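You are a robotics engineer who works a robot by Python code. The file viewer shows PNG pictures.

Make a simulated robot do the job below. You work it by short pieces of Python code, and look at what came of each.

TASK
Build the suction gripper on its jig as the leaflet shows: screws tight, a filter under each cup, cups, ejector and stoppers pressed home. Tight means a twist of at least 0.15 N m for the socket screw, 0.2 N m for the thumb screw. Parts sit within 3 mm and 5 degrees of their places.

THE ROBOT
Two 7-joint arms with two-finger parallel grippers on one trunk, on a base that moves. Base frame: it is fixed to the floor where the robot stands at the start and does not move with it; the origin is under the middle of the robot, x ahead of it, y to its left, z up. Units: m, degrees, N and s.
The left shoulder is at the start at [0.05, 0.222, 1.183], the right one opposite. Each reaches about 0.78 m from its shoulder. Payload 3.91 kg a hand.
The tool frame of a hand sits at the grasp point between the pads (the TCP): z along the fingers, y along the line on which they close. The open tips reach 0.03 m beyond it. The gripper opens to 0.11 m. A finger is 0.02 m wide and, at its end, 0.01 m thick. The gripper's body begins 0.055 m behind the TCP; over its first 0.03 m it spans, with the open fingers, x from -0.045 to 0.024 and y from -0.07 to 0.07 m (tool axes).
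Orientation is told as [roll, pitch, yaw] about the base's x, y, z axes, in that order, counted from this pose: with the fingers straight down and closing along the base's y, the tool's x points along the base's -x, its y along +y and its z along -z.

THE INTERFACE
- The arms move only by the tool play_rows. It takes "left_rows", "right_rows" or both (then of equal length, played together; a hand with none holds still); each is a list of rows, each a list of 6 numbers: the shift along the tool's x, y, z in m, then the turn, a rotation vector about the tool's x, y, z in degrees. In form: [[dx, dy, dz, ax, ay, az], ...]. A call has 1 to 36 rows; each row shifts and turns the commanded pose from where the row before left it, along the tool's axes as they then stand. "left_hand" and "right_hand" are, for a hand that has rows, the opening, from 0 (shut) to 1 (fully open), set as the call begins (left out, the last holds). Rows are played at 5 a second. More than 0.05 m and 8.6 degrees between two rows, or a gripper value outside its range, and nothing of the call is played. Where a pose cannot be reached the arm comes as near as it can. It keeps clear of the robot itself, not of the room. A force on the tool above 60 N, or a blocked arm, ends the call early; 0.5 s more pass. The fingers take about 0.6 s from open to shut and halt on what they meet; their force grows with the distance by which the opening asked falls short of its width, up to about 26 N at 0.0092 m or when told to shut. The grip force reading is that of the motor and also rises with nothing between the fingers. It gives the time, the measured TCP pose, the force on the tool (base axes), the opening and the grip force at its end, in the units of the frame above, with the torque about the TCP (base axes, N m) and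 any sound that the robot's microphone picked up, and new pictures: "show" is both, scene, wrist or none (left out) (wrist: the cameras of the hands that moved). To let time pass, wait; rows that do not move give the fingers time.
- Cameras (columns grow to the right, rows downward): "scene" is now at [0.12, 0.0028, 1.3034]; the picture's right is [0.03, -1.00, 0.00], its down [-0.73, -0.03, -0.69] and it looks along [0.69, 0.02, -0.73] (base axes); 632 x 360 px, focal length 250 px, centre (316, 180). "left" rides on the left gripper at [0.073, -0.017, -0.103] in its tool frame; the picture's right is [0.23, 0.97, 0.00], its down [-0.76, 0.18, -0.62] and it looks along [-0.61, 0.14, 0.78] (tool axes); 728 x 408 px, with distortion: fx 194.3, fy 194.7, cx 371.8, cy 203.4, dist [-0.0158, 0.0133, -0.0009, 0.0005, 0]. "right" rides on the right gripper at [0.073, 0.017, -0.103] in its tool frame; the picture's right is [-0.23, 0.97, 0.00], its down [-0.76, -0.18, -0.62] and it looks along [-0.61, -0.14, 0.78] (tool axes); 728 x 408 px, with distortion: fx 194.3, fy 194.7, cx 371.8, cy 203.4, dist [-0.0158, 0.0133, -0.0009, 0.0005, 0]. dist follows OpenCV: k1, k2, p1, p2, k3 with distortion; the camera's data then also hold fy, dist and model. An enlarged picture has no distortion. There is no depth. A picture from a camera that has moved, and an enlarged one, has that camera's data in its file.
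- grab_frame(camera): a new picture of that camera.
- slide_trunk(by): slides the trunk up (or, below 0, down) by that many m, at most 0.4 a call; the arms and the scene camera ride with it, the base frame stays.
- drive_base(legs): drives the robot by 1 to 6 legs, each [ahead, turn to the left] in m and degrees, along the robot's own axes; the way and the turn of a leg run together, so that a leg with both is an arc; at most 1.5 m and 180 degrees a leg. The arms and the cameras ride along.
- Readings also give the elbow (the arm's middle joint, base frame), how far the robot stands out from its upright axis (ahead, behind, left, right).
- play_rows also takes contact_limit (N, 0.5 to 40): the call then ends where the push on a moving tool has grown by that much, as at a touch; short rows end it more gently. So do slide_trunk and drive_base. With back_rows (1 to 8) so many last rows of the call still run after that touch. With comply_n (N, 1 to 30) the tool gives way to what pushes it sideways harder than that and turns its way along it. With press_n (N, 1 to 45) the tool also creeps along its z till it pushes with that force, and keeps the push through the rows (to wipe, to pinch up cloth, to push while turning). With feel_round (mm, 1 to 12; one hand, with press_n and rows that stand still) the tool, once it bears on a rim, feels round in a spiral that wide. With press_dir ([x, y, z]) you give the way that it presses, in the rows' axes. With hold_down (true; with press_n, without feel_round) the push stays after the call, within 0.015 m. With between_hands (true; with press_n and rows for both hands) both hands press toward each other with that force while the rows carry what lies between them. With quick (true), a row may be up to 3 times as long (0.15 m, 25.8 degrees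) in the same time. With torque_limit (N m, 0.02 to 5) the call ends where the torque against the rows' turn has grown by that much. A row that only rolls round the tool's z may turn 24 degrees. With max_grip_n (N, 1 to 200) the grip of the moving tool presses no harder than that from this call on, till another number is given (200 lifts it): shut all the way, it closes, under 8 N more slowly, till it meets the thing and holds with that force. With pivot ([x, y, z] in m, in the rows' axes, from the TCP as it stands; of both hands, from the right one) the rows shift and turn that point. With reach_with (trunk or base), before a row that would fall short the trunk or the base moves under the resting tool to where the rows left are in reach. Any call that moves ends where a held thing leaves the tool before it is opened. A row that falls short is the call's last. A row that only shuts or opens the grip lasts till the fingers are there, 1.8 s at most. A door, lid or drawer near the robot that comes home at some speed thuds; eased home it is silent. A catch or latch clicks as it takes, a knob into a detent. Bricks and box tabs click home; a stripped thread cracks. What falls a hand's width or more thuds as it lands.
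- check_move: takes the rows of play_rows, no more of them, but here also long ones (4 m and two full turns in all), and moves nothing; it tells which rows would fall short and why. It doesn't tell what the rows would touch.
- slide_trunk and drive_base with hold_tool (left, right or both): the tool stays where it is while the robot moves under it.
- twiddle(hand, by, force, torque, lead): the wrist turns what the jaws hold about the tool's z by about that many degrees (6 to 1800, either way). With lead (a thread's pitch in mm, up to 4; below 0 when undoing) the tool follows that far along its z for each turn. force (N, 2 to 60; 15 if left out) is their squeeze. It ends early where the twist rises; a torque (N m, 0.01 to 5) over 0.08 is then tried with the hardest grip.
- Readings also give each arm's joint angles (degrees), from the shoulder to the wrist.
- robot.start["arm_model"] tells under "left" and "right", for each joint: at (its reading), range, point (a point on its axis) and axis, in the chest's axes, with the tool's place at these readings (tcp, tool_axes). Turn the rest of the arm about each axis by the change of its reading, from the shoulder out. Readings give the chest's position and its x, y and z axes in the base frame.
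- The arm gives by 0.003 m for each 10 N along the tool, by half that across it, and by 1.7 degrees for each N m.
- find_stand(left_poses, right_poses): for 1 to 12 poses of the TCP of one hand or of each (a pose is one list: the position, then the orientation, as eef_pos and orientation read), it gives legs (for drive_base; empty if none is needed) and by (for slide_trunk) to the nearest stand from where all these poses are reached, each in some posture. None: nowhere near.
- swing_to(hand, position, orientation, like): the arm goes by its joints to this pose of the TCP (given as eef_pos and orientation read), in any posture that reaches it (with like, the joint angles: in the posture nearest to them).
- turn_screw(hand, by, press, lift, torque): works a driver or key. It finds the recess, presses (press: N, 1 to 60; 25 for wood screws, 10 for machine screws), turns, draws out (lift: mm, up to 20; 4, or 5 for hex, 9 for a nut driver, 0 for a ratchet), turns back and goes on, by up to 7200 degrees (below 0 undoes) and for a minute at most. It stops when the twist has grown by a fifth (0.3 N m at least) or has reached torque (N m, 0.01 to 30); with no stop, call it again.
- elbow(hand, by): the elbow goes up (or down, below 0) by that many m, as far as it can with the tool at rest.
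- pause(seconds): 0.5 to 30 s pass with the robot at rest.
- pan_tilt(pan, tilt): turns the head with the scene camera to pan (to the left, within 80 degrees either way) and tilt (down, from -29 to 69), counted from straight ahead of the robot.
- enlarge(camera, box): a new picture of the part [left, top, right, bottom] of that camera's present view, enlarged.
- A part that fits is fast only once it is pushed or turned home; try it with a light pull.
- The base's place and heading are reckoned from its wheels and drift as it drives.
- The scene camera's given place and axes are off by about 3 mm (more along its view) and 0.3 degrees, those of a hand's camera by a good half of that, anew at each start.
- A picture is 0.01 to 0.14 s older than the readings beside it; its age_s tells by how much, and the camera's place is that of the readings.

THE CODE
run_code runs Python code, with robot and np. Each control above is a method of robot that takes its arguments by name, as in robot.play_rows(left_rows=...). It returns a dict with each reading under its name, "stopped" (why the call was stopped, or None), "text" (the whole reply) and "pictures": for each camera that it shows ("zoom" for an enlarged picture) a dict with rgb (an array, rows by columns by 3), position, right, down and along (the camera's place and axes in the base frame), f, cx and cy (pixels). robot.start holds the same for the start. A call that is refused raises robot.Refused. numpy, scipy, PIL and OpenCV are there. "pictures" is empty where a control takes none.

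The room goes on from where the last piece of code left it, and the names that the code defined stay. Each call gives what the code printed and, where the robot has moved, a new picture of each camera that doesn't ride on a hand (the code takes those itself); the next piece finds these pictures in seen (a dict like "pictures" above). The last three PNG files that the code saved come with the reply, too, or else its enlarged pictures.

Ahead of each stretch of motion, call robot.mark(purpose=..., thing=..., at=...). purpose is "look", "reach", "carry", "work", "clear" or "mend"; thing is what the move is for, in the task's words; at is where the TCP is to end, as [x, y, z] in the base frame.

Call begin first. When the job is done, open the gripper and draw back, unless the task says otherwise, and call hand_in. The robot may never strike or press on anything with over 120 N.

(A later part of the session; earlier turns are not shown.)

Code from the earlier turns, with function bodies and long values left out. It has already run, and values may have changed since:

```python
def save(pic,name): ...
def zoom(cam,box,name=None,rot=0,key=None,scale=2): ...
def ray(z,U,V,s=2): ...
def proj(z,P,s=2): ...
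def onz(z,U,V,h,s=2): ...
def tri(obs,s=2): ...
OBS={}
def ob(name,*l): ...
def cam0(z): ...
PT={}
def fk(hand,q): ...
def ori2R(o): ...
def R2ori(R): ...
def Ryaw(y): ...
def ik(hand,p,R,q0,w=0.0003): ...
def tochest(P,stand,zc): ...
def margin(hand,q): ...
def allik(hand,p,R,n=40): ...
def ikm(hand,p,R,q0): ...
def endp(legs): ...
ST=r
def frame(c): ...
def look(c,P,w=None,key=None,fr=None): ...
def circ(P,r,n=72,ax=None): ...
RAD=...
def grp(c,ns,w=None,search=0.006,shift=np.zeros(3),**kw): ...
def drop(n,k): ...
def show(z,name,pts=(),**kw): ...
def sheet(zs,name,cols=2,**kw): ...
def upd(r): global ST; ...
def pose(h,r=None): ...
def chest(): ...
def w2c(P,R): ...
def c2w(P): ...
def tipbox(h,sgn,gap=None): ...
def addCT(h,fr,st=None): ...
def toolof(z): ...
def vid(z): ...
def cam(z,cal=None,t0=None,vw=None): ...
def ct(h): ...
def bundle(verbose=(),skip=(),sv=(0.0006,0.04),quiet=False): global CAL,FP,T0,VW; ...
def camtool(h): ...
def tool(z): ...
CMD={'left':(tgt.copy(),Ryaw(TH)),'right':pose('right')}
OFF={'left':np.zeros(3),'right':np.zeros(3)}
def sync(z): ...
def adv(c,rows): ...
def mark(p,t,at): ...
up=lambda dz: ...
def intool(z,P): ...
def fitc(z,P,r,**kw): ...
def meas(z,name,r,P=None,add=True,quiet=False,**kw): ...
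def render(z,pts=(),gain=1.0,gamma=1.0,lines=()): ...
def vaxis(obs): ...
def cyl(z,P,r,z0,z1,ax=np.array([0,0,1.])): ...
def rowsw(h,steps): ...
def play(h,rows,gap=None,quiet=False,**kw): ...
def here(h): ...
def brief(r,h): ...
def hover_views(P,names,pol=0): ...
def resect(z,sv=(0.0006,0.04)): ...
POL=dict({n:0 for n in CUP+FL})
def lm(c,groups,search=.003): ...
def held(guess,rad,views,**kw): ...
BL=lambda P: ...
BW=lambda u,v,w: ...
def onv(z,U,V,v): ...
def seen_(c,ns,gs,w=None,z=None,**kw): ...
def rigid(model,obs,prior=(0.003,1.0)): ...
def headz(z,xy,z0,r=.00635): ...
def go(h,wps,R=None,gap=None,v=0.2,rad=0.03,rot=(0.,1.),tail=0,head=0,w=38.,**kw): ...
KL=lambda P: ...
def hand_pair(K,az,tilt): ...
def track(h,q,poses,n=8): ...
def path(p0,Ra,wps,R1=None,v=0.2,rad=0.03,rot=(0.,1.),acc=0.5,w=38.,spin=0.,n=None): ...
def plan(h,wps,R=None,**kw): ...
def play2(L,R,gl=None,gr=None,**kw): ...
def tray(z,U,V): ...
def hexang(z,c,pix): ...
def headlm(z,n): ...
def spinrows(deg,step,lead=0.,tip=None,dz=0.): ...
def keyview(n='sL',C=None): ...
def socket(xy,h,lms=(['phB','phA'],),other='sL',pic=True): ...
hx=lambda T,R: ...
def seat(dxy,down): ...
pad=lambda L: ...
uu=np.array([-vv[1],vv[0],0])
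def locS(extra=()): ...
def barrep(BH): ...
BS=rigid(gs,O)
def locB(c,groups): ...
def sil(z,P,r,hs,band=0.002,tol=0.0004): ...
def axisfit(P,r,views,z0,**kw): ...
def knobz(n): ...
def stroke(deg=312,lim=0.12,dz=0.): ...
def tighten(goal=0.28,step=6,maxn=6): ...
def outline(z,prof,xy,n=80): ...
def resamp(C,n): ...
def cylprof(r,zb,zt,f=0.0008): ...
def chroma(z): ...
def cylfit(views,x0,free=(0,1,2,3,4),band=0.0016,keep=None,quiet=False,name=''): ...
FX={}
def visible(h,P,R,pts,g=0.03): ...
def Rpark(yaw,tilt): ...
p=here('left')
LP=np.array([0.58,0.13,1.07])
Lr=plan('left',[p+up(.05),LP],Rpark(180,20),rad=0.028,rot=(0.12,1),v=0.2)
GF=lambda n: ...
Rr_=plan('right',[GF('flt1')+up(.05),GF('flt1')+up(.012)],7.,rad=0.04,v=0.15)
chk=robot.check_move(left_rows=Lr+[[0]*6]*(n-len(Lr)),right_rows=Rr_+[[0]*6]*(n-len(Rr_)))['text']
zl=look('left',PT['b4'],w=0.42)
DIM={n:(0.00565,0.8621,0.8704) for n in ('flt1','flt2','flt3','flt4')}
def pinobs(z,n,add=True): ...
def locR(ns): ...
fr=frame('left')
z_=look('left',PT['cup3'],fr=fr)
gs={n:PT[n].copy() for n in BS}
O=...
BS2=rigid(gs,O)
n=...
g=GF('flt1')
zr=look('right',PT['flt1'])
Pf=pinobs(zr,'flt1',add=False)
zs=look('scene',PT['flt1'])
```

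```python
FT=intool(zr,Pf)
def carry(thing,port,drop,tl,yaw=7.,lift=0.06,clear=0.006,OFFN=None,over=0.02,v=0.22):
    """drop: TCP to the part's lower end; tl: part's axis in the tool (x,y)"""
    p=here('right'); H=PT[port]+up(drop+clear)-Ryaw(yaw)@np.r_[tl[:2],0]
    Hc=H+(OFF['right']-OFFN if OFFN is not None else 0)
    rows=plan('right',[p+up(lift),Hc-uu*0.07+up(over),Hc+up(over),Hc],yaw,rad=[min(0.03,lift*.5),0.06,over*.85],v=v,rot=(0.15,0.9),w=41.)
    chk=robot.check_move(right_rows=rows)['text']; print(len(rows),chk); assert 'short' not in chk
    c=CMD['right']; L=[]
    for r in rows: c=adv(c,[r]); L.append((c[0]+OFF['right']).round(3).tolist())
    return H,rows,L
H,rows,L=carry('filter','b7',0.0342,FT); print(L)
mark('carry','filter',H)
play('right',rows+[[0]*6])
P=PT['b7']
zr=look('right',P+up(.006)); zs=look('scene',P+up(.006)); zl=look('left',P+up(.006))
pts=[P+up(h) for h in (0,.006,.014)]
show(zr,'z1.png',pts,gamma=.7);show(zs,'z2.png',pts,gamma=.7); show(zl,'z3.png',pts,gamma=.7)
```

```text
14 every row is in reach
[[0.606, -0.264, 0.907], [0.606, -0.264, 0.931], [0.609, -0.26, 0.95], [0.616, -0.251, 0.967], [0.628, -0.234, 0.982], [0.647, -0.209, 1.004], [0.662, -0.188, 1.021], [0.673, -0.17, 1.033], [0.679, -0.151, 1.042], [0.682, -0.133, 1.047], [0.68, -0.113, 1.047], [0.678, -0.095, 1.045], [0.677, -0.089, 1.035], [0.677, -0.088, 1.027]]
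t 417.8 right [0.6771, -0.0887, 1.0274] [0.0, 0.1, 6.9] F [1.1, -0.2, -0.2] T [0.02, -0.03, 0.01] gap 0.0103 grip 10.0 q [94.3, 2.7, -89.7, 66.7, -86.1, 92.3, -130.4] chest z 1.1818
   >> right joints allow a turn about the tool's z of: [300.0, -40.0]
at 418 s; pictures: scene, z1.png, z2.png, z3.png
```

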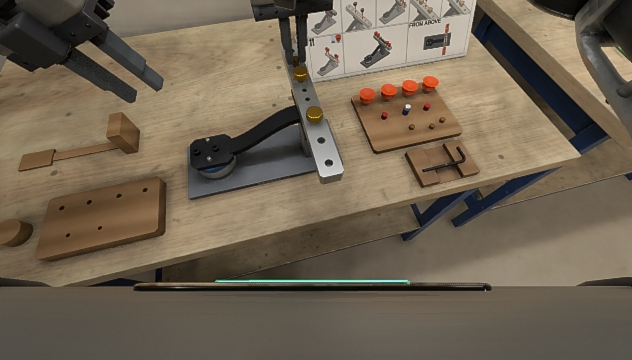

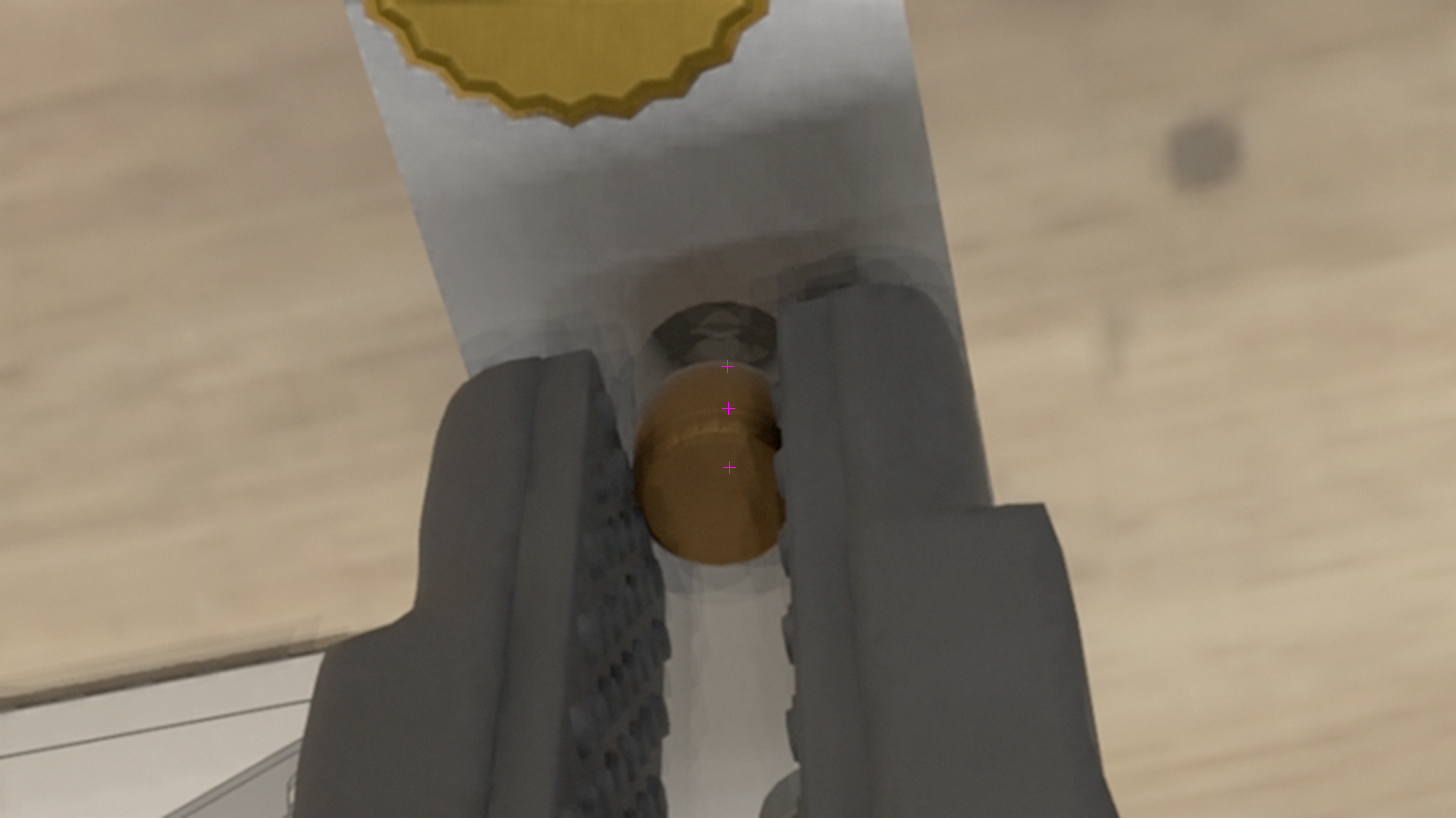

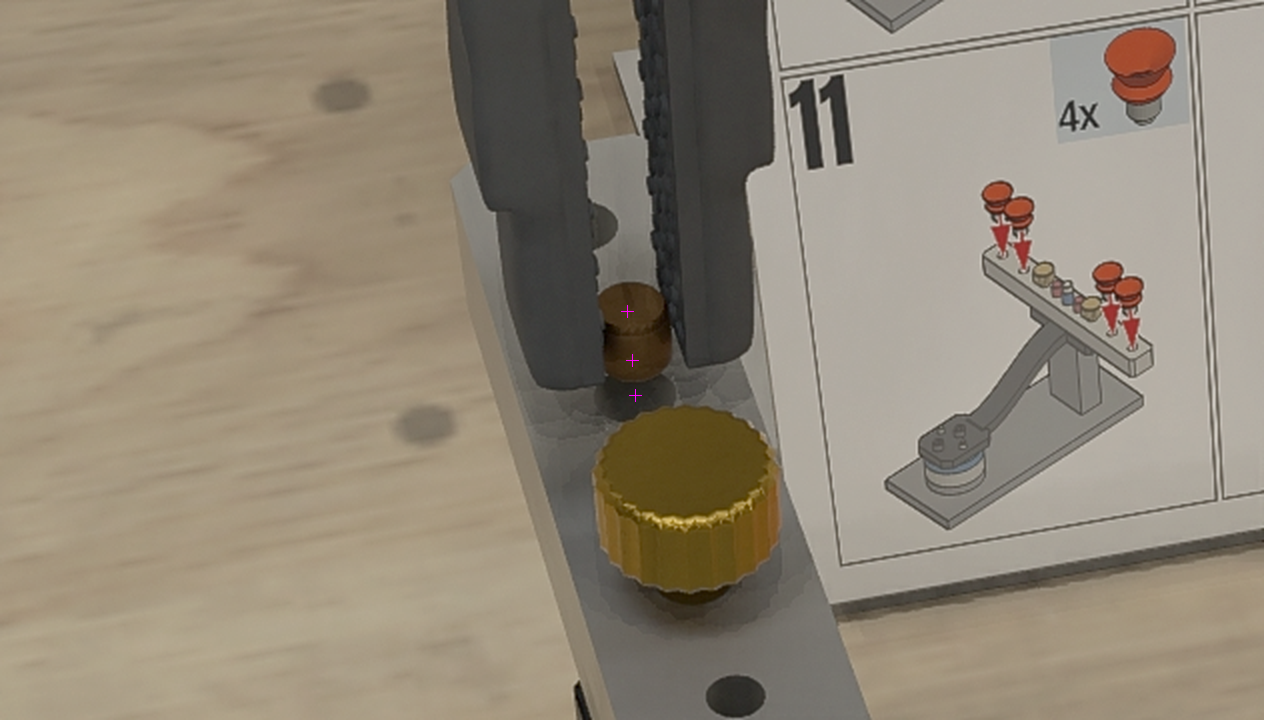

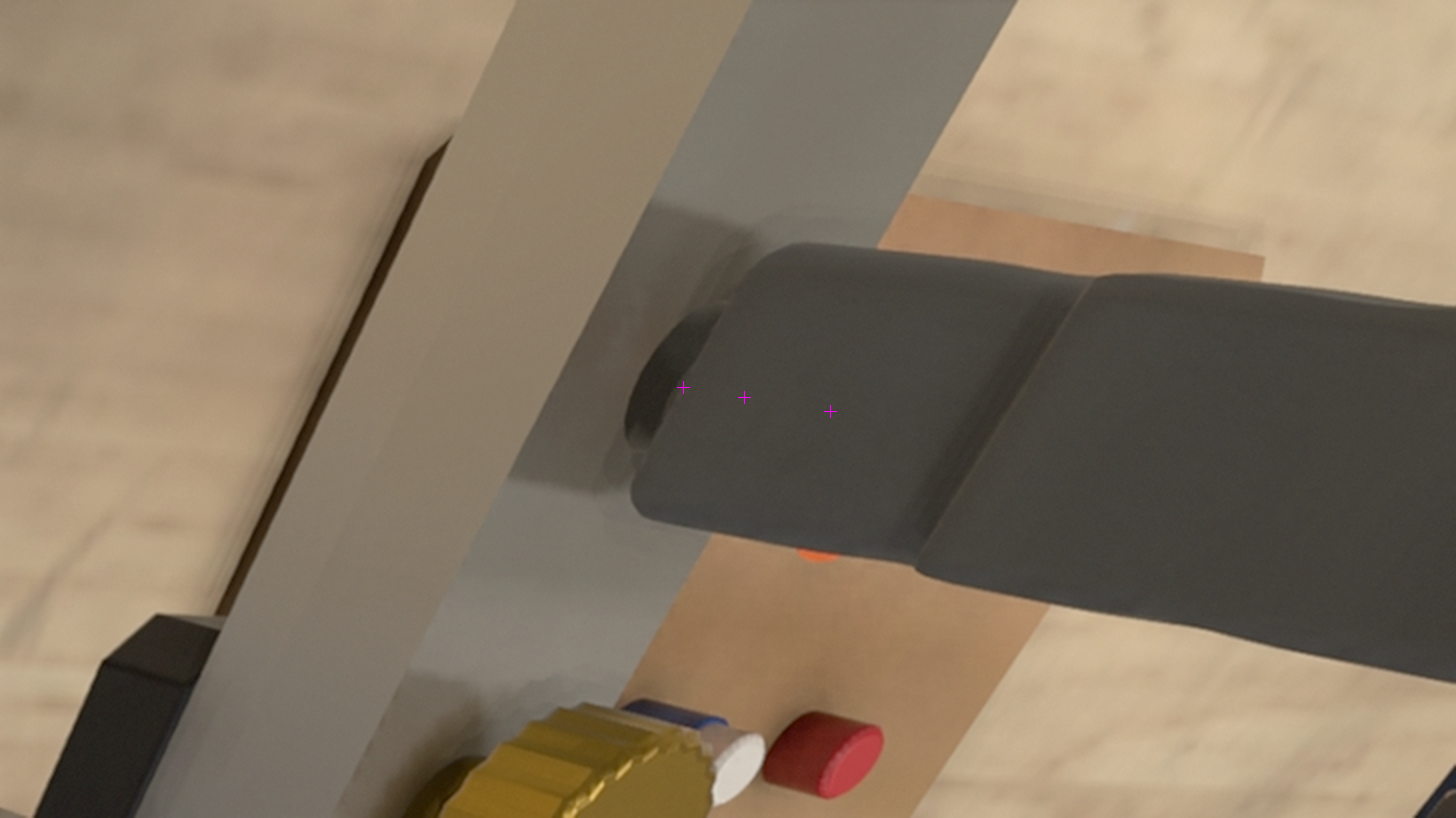

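```python
def inview(c,n,fr,g,r=0.008,extra=None):
    p,R=cam(fr)
    if c=='scene': return True
    P,Rt=tool(fr if 'cam' in fr else {**fr,'cam':c})
    return visible(c,P,Rt,[PT[n]+d for d in (np.array([r,0,0]),np.array([-r,0,0]),np.array([0,r,0]),np.array([0,-r,0]))],g).all()
zf=look('right',PT['b7'],w=9); show(zf,'z1.png',[PT[n] for n in 'b3 b4 b5 b7 b8 flt2 flt3 flt4 stp1 stp2 ej cup1 cup2 cup3 cup4 sL sR'.split()],gamma=.8)
print({n:bool(inview('right',n,zf,0.0103,r)) for n,r in [('b4',.005),('b5',.005),('flt2',.008),('flt3',.008),('flt4',.008),('stp1',.009),('cup1',.019),('cup2',.019),('cup3',.019),('cup4',.019),('sL',.008),('sR',.008)]})
```

```text
{'b4': False, 'b5': True, 'flt2': True, 'flt3': True, 'flt4': True, 'stp1': True, 'cup1': True, 'cup2': True, 'cup3': True, 'cup4': True, 'sL': False, 'sR': False}
at 418 s; pictures: z1.png
```

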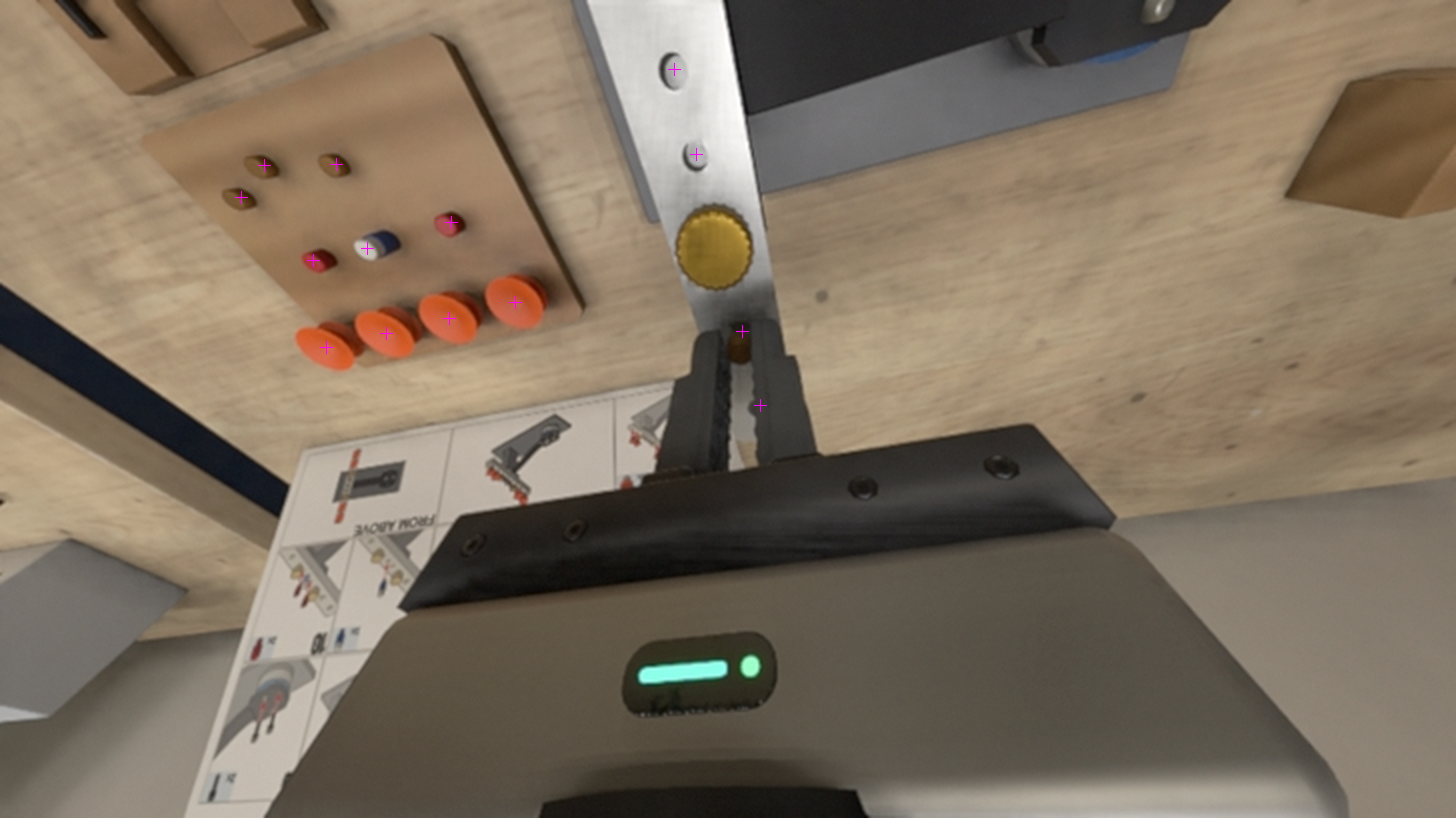

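```python
import io,contextlib
def loc(c,names,verbose=False):
    fr=frame(c); out=io.StringIO(); zs_={}
    with contextlib.redirect_stdout(out):
        for n in names:
            try:
                z=look(c,PT[n],fr=fr); zs_[n]=z
                if n in DIM: pinobs(z,n)
                elif n in ('sL','sR'): headlm(z,n)
                else: meas(z,n,RAD[n],search=.003,band=.0005,pol=POL.get(n,1) if c!='right' else 0)
            except Exception as e: print(n,'failed',e)
        resect(z)
    L=out.getvalue().strip().split('\n'); print('\n'.join(L) if verbose else '\n'.join([l for l in L if 'REJ' in l or 'failed' in l or 'resect' in l]))
    e={}
    for n,zz in zs_.items():
        for k,U,V in OBS.get(n,[]):
            if k==zz['key']: e[n]=((onz(zz,U,V,PT[n][2])-PT[n])[:2]*1000).round(2).tolist()
    print('  ',c,e); return z
z=loc('right',['b4','b5','cup1','cup2','cup3','stp1','flt2']); sync(z)
loc('scene',['b0','b1','b4','b5','cup1','cup3','sR'])
pr,Rr=tool(z); Pm=pr+Rr@FT; print('by hand camera: mid - port',((Pm-P)*1000).round(2))
def vert(Q,N): return np.abs(N[:,1])>0.55
x=cylfit([zs,zr],[*Pm[:2],.00565,Pm[2]-.00415,Pm[2]+.00415],free=(0,1,3,4),band=.001,keep=[vert,vert]); print('fit',((x[:2]-P[:2])*1000).round(2),((x[3:]-P[2])*1000).round(2))
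Q,rr,e=fitc(zr,P,.00605,pol=0,search=0,band=.0008,arc=(140,235),fixr=True); print('port in right cam',((Q-P)*1000).round(2),e)
show(zr,'z1.png',pts,gamma=.7);show(zs,'z2.png',pts,gamma=.7)
```

```text
resect r343 7 pts, max res 1.2 [ 0.43 -1.07  0.48]
   right {'b4': [-0.0, -0.02], 'b5': [-0.01, -0.01], 'cup1': [0.05, 0.06], 'cup2': [0.01, 0.07], 'cup3': [-0.05, 0.05], 'stp1': [0.1, -0.04], 'flt2': [-0.05, -0.12]}
tool [ 0.678  -0.0883  1.0273] [0.06 0.23 6.92] off mm [-0.1  -1.46 -2.21] cmd ori [-0.  0.  7.]
resect s350 7 pts, max res 0.6 [-0.23  0.07 -0.18]
   scene {'b0': [-0.04, -0.06], 'b1': [0.0, -0.04], 'b4': [0.09, 0.04], 'b5': [0.12, 0.04], 'cup1': [0.0, 0.06], 'cup3': [-0.08, 0.06], 'sR': [-0.09, -0.07]}
by hand camera: mid - port [ 0.65 -0.09 10.24]
 xy [ 0.6784 -0.0885] d mm [ 0.26 -0.24] r 5.65 zb 0.9931 zt 1.0011 e 0.06
fit [ 0.91 -0.33] [ 6.09 14.09]
port in right cam [0.08 0.04 0.  ] 0.01964258754567342
at 418 s; pictures: z1.png, z2.png
```

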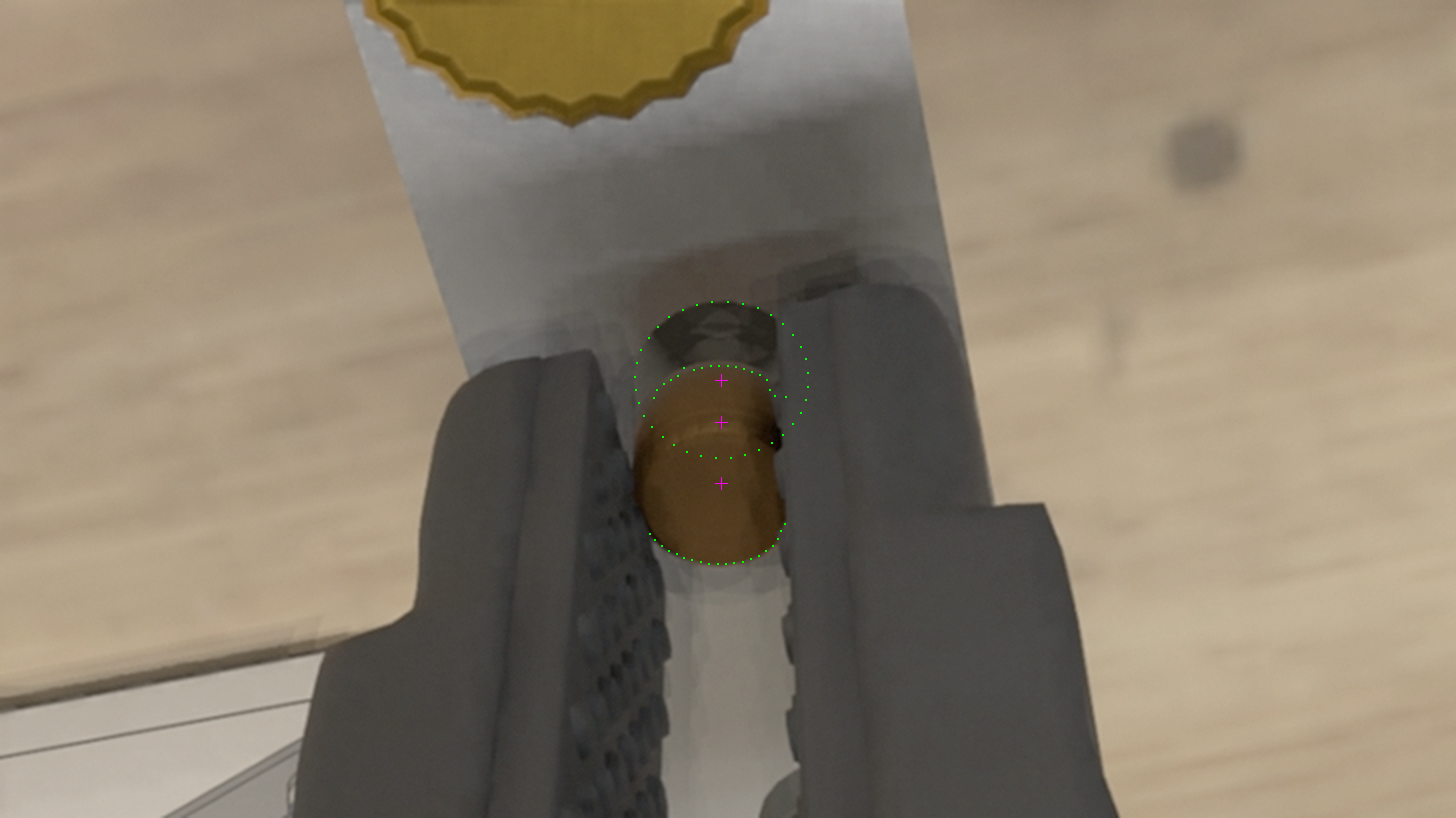

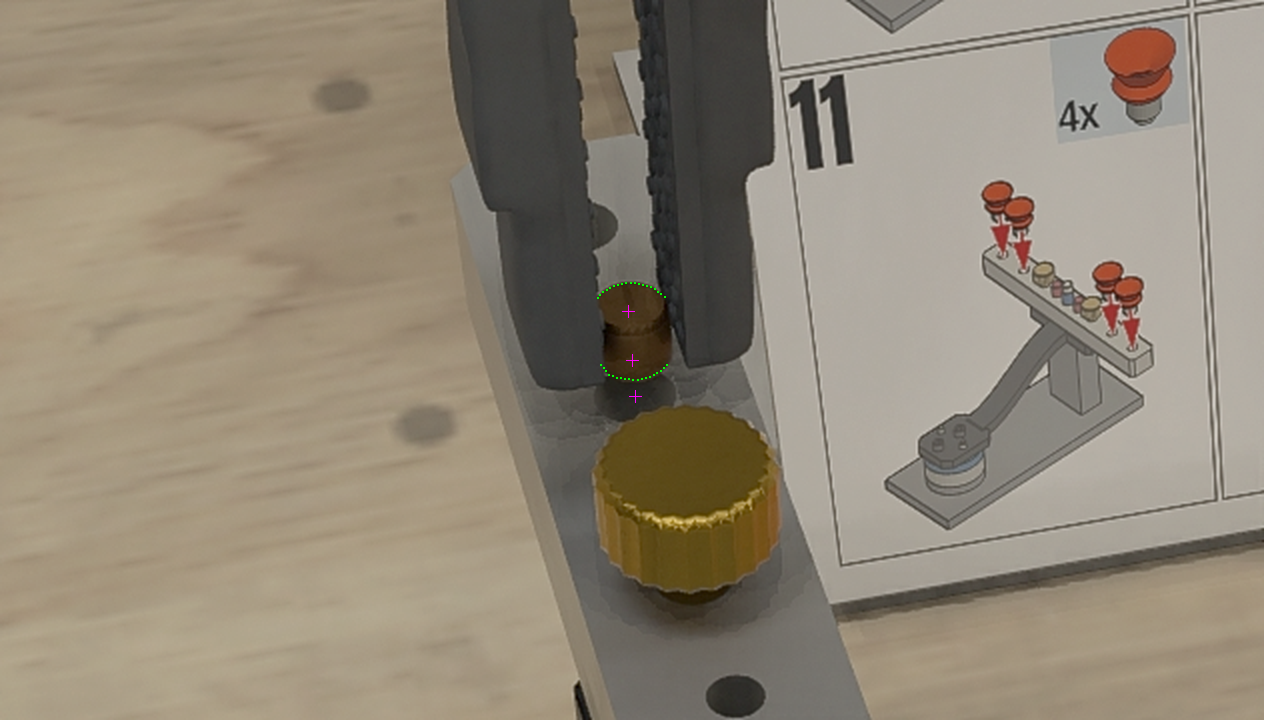

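```python
c1=np.array([-.00075,.0002,0]); p0=here('right')
mark('carry','filter',p0+c1+up(-.0097))
r=play('right',rowsw('right',[c1+up(-.003),up(-.0025),up(-.0022),up(-.002)]),contact_limit=3)
z=loc('right',['b4','b5','cup1','cup2','cup3','stp1','flt2']); sync(z)
pr,Rr=tool(z); Pm=pr+Rr@FT; print('by hand camera: mid - port',((Pm-P)*1000).round(2))
zr=look('right',P); zs=look('scene',P)
show(zr,'z1.png',[P],gamma=.7);show(zs,'z2.png',[P],gamma=.7)
```

```text
t 419.1 right [0.6777, -0.0877, 1.0164] [0.1, 0.1, 7.0] F [0.0, 0.3, 0.8] T [0.0, 0.01, -0.02] gap 0.0099 grip 12.1 q [93.4, 2.8, -90.2, 67.0, -86.7, 91.3, -130.3] chest z 1.1817
   >> right joints allow a turn about the tool's z of: [300.0, -40.0]
resect r357 7 pts, max res 1.2 [ 1.19 -0.41  0.86]
   right {'b4': [0.02, 0.0], 'b5': [-0.06, -0.01], 'cup1': [-0.02, 0.04], 'cup2': [-0.03, 0.03], 'cup3': [-0.01, -0.01], 'stp1': [0.14, -0.04], 'flt2': [-0.01, -0.1]}
tool [ 0.6777 -0.0881  1.0168] [0.01 0.18 6.93] off mm [ 0.38 -1.45 -2.92] cmd ori [-0.  0.  7.]
by hand camera: mid - port [ 0.41  0.09 -0.17]
at 419 s; pictures: scene, z1.png, z2.png
```

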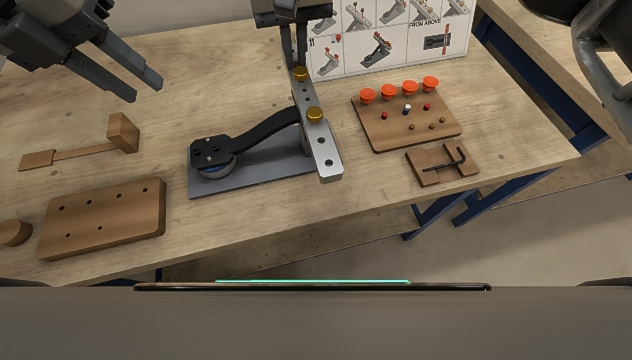

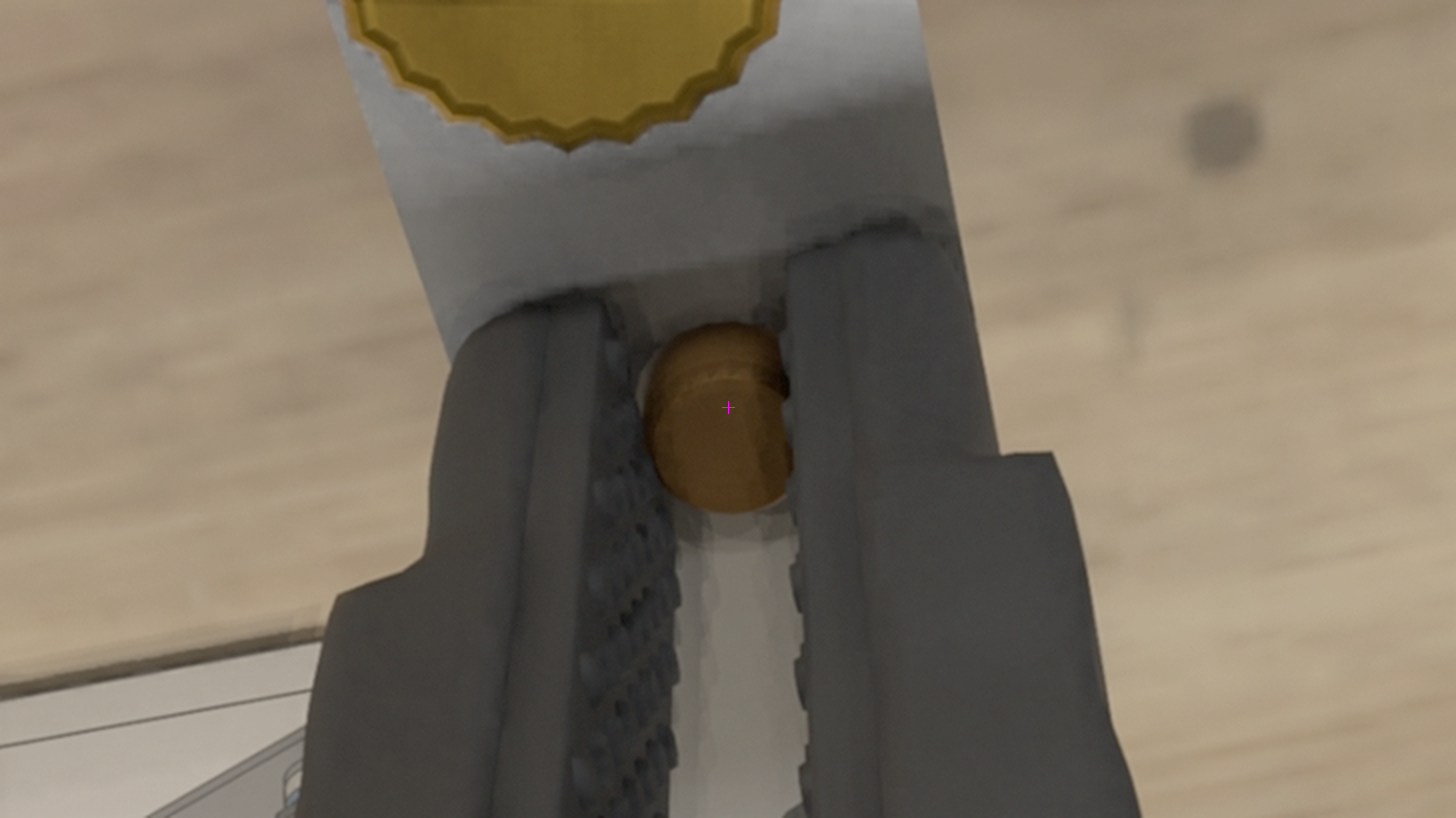

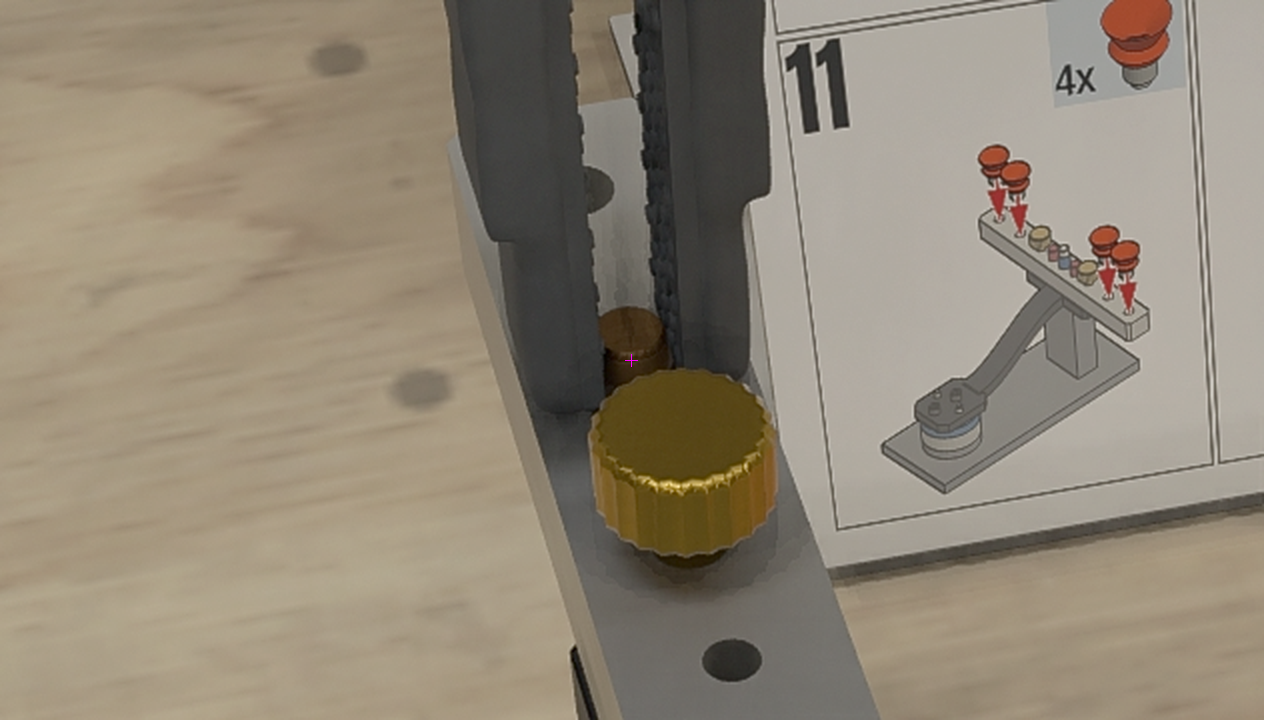

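```python
mark('clear','filter',here('right'))
play('right',[[0]*6],gap=0.0185)
zr=look('right',P); zs=look('scene',P); zl=look('left',P)
show(zr,'z1.png',[P],gamma=.6);show(zs,'z2.png',[P],gamma=.7)
```

```text
t 419.7 right [0.6777, -0.0878, 1.0164] [0.1, 0.1, 7.0] F [-0.6, 0.0, 0.4] T [0.01, 0.01, -0.01] gap 0.0186 grip 0.0 q [93.4, 2.8, -90.2, 67.0, -86.7, 91.3, -130.3] chest z 1.1817
   >> right joints allow a turn about the tool's z of: [300.0, -40.0]
at 420 s; pictures: scene, z1.png, z2.png
```

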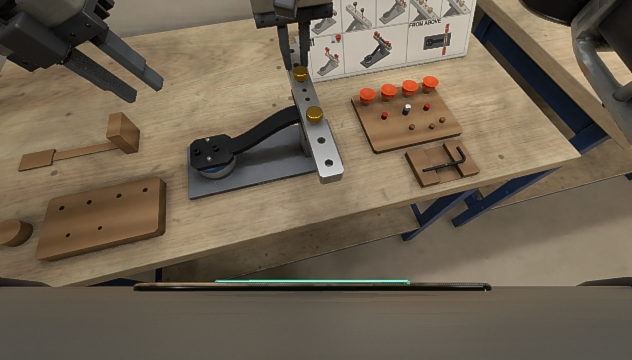

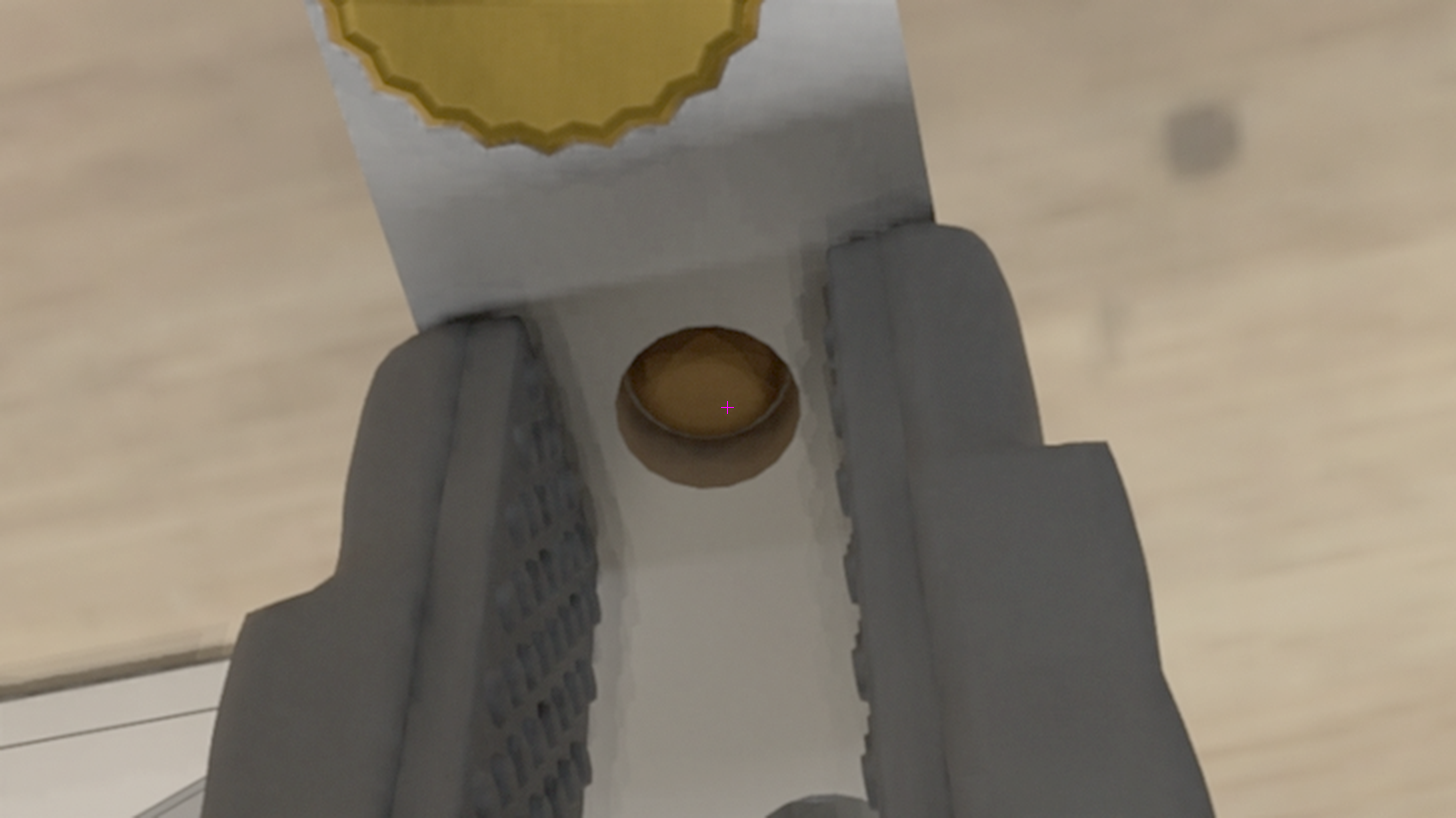

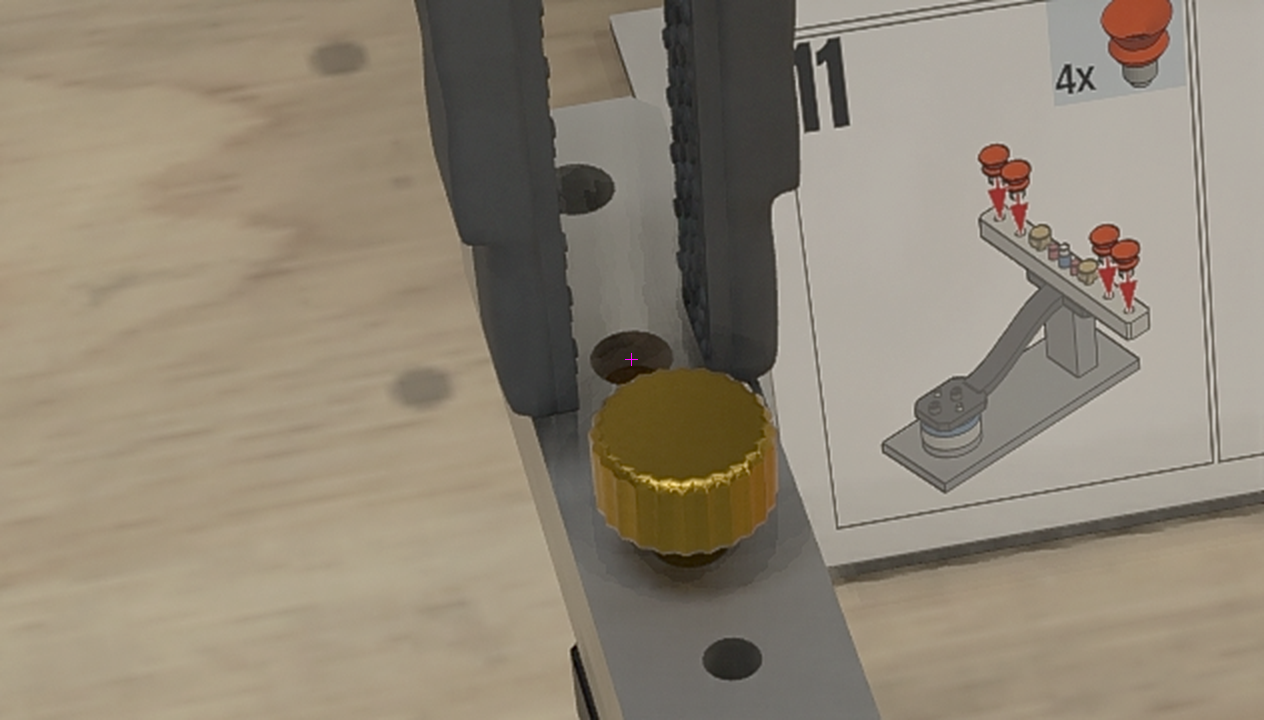

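```python
OFFP=np.array([-0.0005,-0.0013,-0.0023])
def fetch(thing,G,yaw=7.,hov=0.012,lift=0.03,gap=None,appr=0.05,v=0.22,OFFN=OFFP,spin=0.):
    p=here('right'); T=G+up(hov)+OFF['right']-OFFN
    rows=plan('right',[p+up(lift),p-uu*0.075+up(lift),T+up(appr),T],yaw,rad=[lift*.7,0.05,0.04],v=v,rot=(0.12,0.88),w=41.,spin=spin)
    chk=robot.check_move(right_rows=rows)['text']; print(len(rows),chk); assert 'short' not in chk
    mark('reach',thing,G); play('right',rows,gap=gap); OFF['right']=OFFN.copy()
def still(n):
    z=look('scene',PT[n]); Q=pinobs(z,n,add=False); assert np.linalg.norm(Q-PT[n])<0.0015
def pickflt(n,others):
    z=loc('right',[n]+others); sync(z); g=GF(n); mark('reach','filter',g)
    go('right',[g+up(.004),g],v=0.05,rad=0.004,quiet=True)
    play('right',[[0]*6],gap=0,max_grip_n=12)
    z=loc('right',others); sync(z)
    zr=look('right',PT[n]); Pf=pinobs(zr,n,add=False); show(zr,'z1.png',[PT[n]],gamma=.7); t=intool(zr,Pf); print('in tool',(t*1000).round(2)); return t
still('flt2')
fetch('filter',GF('flt2'))
zr=look('right',PT['flt2']+[.02,0,0],w=0.25); show(zr,'z2.png',[PT[n] for n in 'flt2 flt3 flt4 stp1 stp2 ej'.split()],gamma=.8)
```

```text
flt2 s363 xy [ 0.6062 -0.3187] d mm [ 0.25 -0.07] r 5.65 zb 0.8621 zt 0.8704 e 0.03
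14 every row is in reach
t 422.8 right [0.6044, -0.3185, 0.9087] [0.1, 0.2, 6.9] F [0.4, 0.2, -0.7] T [-0.01, -0.01, 0.02] gap 0.0186 grip 0.1 q [83.4, 45.9, -96.6, 99.5, -96.3, 79.8, -140.2] chest z 1.1806
   >> right joints allow a turn about the tool's z of: [310.0, -30.0]
at 423 s; pictures: scene, z2.png
```

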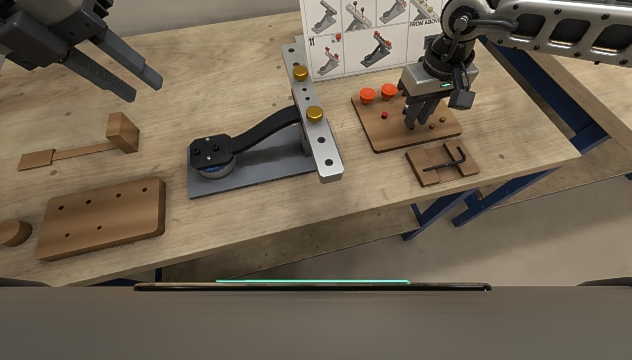

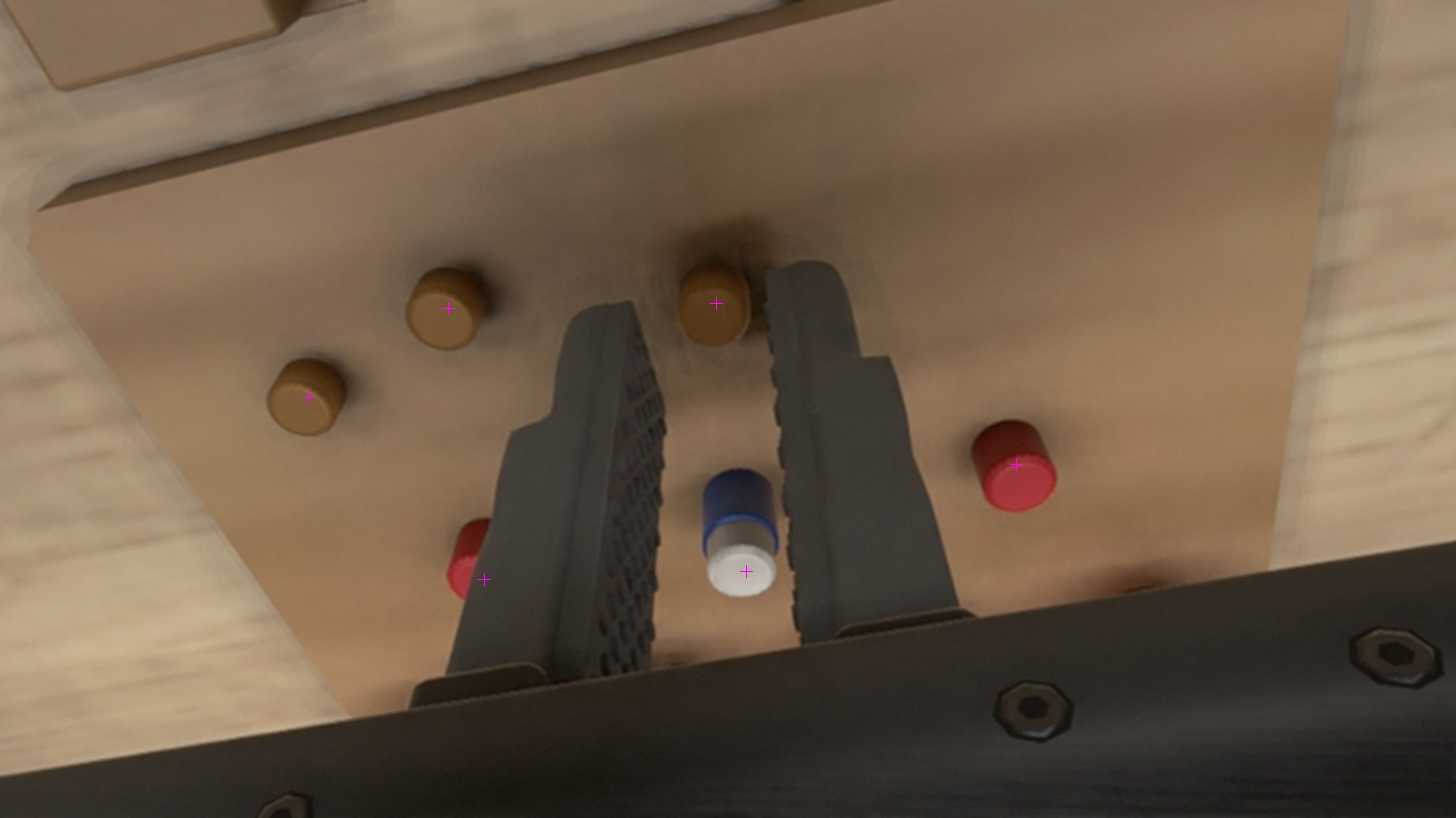

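```python
ZEJ=look('right',PT['ej']-up(.01))
FT=pickflt('flt2',['flt3','flt4','stp1'])
assert 0.0095<ST['right_finger_gap']<0.0112
OFFN=np.array([0.0,-0.0015,-0.0024])
H,rows,L=carry('filter','b8',FT[2]+0.00415,FT,OFFN=OFFN); print(L)
mark('carry','filter',H)
play('right',rows+[[0]*6]); OFF['right']=OFFN.copy()
def hoverflt(port,lr,ls):
    global P,zr,zs
    P=PT[port]; z=loc('right',lr); sync(z); loc('scene',ls)
    zr=look('right',P+up(.006)); zs=look('scene',P+up(.006))
    pr,Rr=tool(z); Pm=pr+Rr@FT; d1=Pm-P; print('by hand camera: mid - port',(d1*1000).round(2))
    x=cylfit([zs,zr],[*Pm[:2],.00565,Pm[2]-.00415,Pm[2]+.00415],free=(0,1,3,4),band=.001,keep=[vert,vert]); d2=np.r_[x[:2],x[3:].mean()]-P; print('fit',(d2*1000).round(2),'height',round((x[4]-x[3])*1000,2))
    Q,rr,e=fitc(zr,P,.00605,pol=0,search=0,band=.0008,arc=(140,235),fixr=True); print('port in right cam',((Q-P)*1000).round(2),round(e,2))
    pts=[P+up(h) for h in (0,.006,.014)]; show(zr,'z1.png',pts,gamma=.7);show(zs,'z2.png',pts,gamma=.7)
    return d1,d2
d1,d2=hoverflt('b8',['b7','cup1','cup2','cup3','stp1'],['b0','b1','b4','b5','cup1','cup3','sR'])
```

```text
resect r369 4 pts, max res 0.8 [ 0.43  0.07 -0.49]
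   right {'flt2': [-0.06, 0.07], 'flt3': [-0.01, 0.01], 'flt4': [-0.01, 0.01], 'stp1': [0.1, -0.09]}
tool [ 0.606  -0.3187  0.9091] [0.14 0.33 6.96] off mm [-0.46 -1.36 -1.53] cmd ori [-0.  0.  7.]
t 424.6 right [0.605, -0.3188, 0.8961] [0.1, 0.1, 7.0] F [-0.1, -0.1, -0.4] T [0.01, 0.02, -0.03] gap 0.011 grip 12.6 q [82.0, 45.5, -97.1, 98.7, -97.5, 78.3, -140.3] chest z 1.1806
   >> right joints allow a turn about the tool's z of: [310.0, -30.0]
resect r372 3 pts, max res 0.5 [ 0.4  -0.77 -0.32]
   right {'flt3': [-0.01, 0.02], 'flt4': [0.06, -0.03], 'stp1': [-0.03, -0.03]}
tool [ 0.6063 -0.3184  0.896 ] [0.02 0.23 6.97] off mm [-0.14 -1.18 -1.86] cmd ori [-0.  0.  7.]
flt2 r373 xy [ 0.6059 -0.3184] d mm [-0.07  0.22] r 5.65 zb 0.8621 zt 0.8704 e 0.14
in tool [ 0.26  0.07 29.73]
15 every row is in reach
[[0.606, -0.318, 0.907], [0.606, -0.318, 0.93], [0.61, -0.314, 0.949], [0.617, -0.303, 0.964], [0.632, -0.283, 0.975], [0.653, -0.254, 0.992], [0.675, -0.223, 1.009], [0.695, -0.195, 1.024], [0.71, -0.171, 1.035], [0.718, -0.149, 1.043], [0.722, -0.128, 1.047], [0.72, -0.106, 1.047], [0.718, -0.09, 1.045], [0.717, -0.083, 1.035], [0.717, -0.083, 1.027]]
t 427.9 right [0.7191, -0.0843, 1.0264] [0.0, 0.1, 7.0] F [-0.6, 0.0, -1.1] T [-0.03, -0.01, 0.01] gap 0.0109 grip 12.7 q [94.2, -5.3, -90.0, 48.2, -86.5, 92.7, -141.0] chest z 1.1809
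   >> right joints allow a turn about the tool's z of: [310.0, -30.0]
resect r378 5 pts, max res 0.9 [-0.03 -0.54 -0.18]
   right {'b7': [0.06, 0.0], 'cup1': [-0.03, 0.08], 'cup2': [-0.02, 0.07], 'cup3': [-0.05, 0.02], 'stp1': [0.03, -0.14]}
tool [ 0.7187 -0.0831  1.0274] [0.07 0.33 6.96] off mm [ 1.18 -1.22 -1.9 ] cmd ori [-0.  0.  7.]
resect s385 7 pts, max res 0.5 [-0.18  0.12 -0.22]
   scene {'b0': [-0.03, -0.07], 'b1': [-0.02, -0.03], 'b4': [0.1, 0.04], 'b5': [0.11, 0.05], 'cup1': [-0.0, 0.07], 'cup3': [-0.07, 0.05], 'sR': [-0.09, -0.08]}
by hand camera: mid - port [ 1.01  0.3  10.65]
 xy [ 0.718 -0.083] d mm [-0.23 -0.  ] r 5.65 zb 0.9940 zt 1.0022 e 0.06
fit [ 0.78  0.3  11.08] height 8.2
port in right cam [0.03 0.06 0.  ] 0.01
at 428 s; pictures: scene, z1.png, z2.png
```

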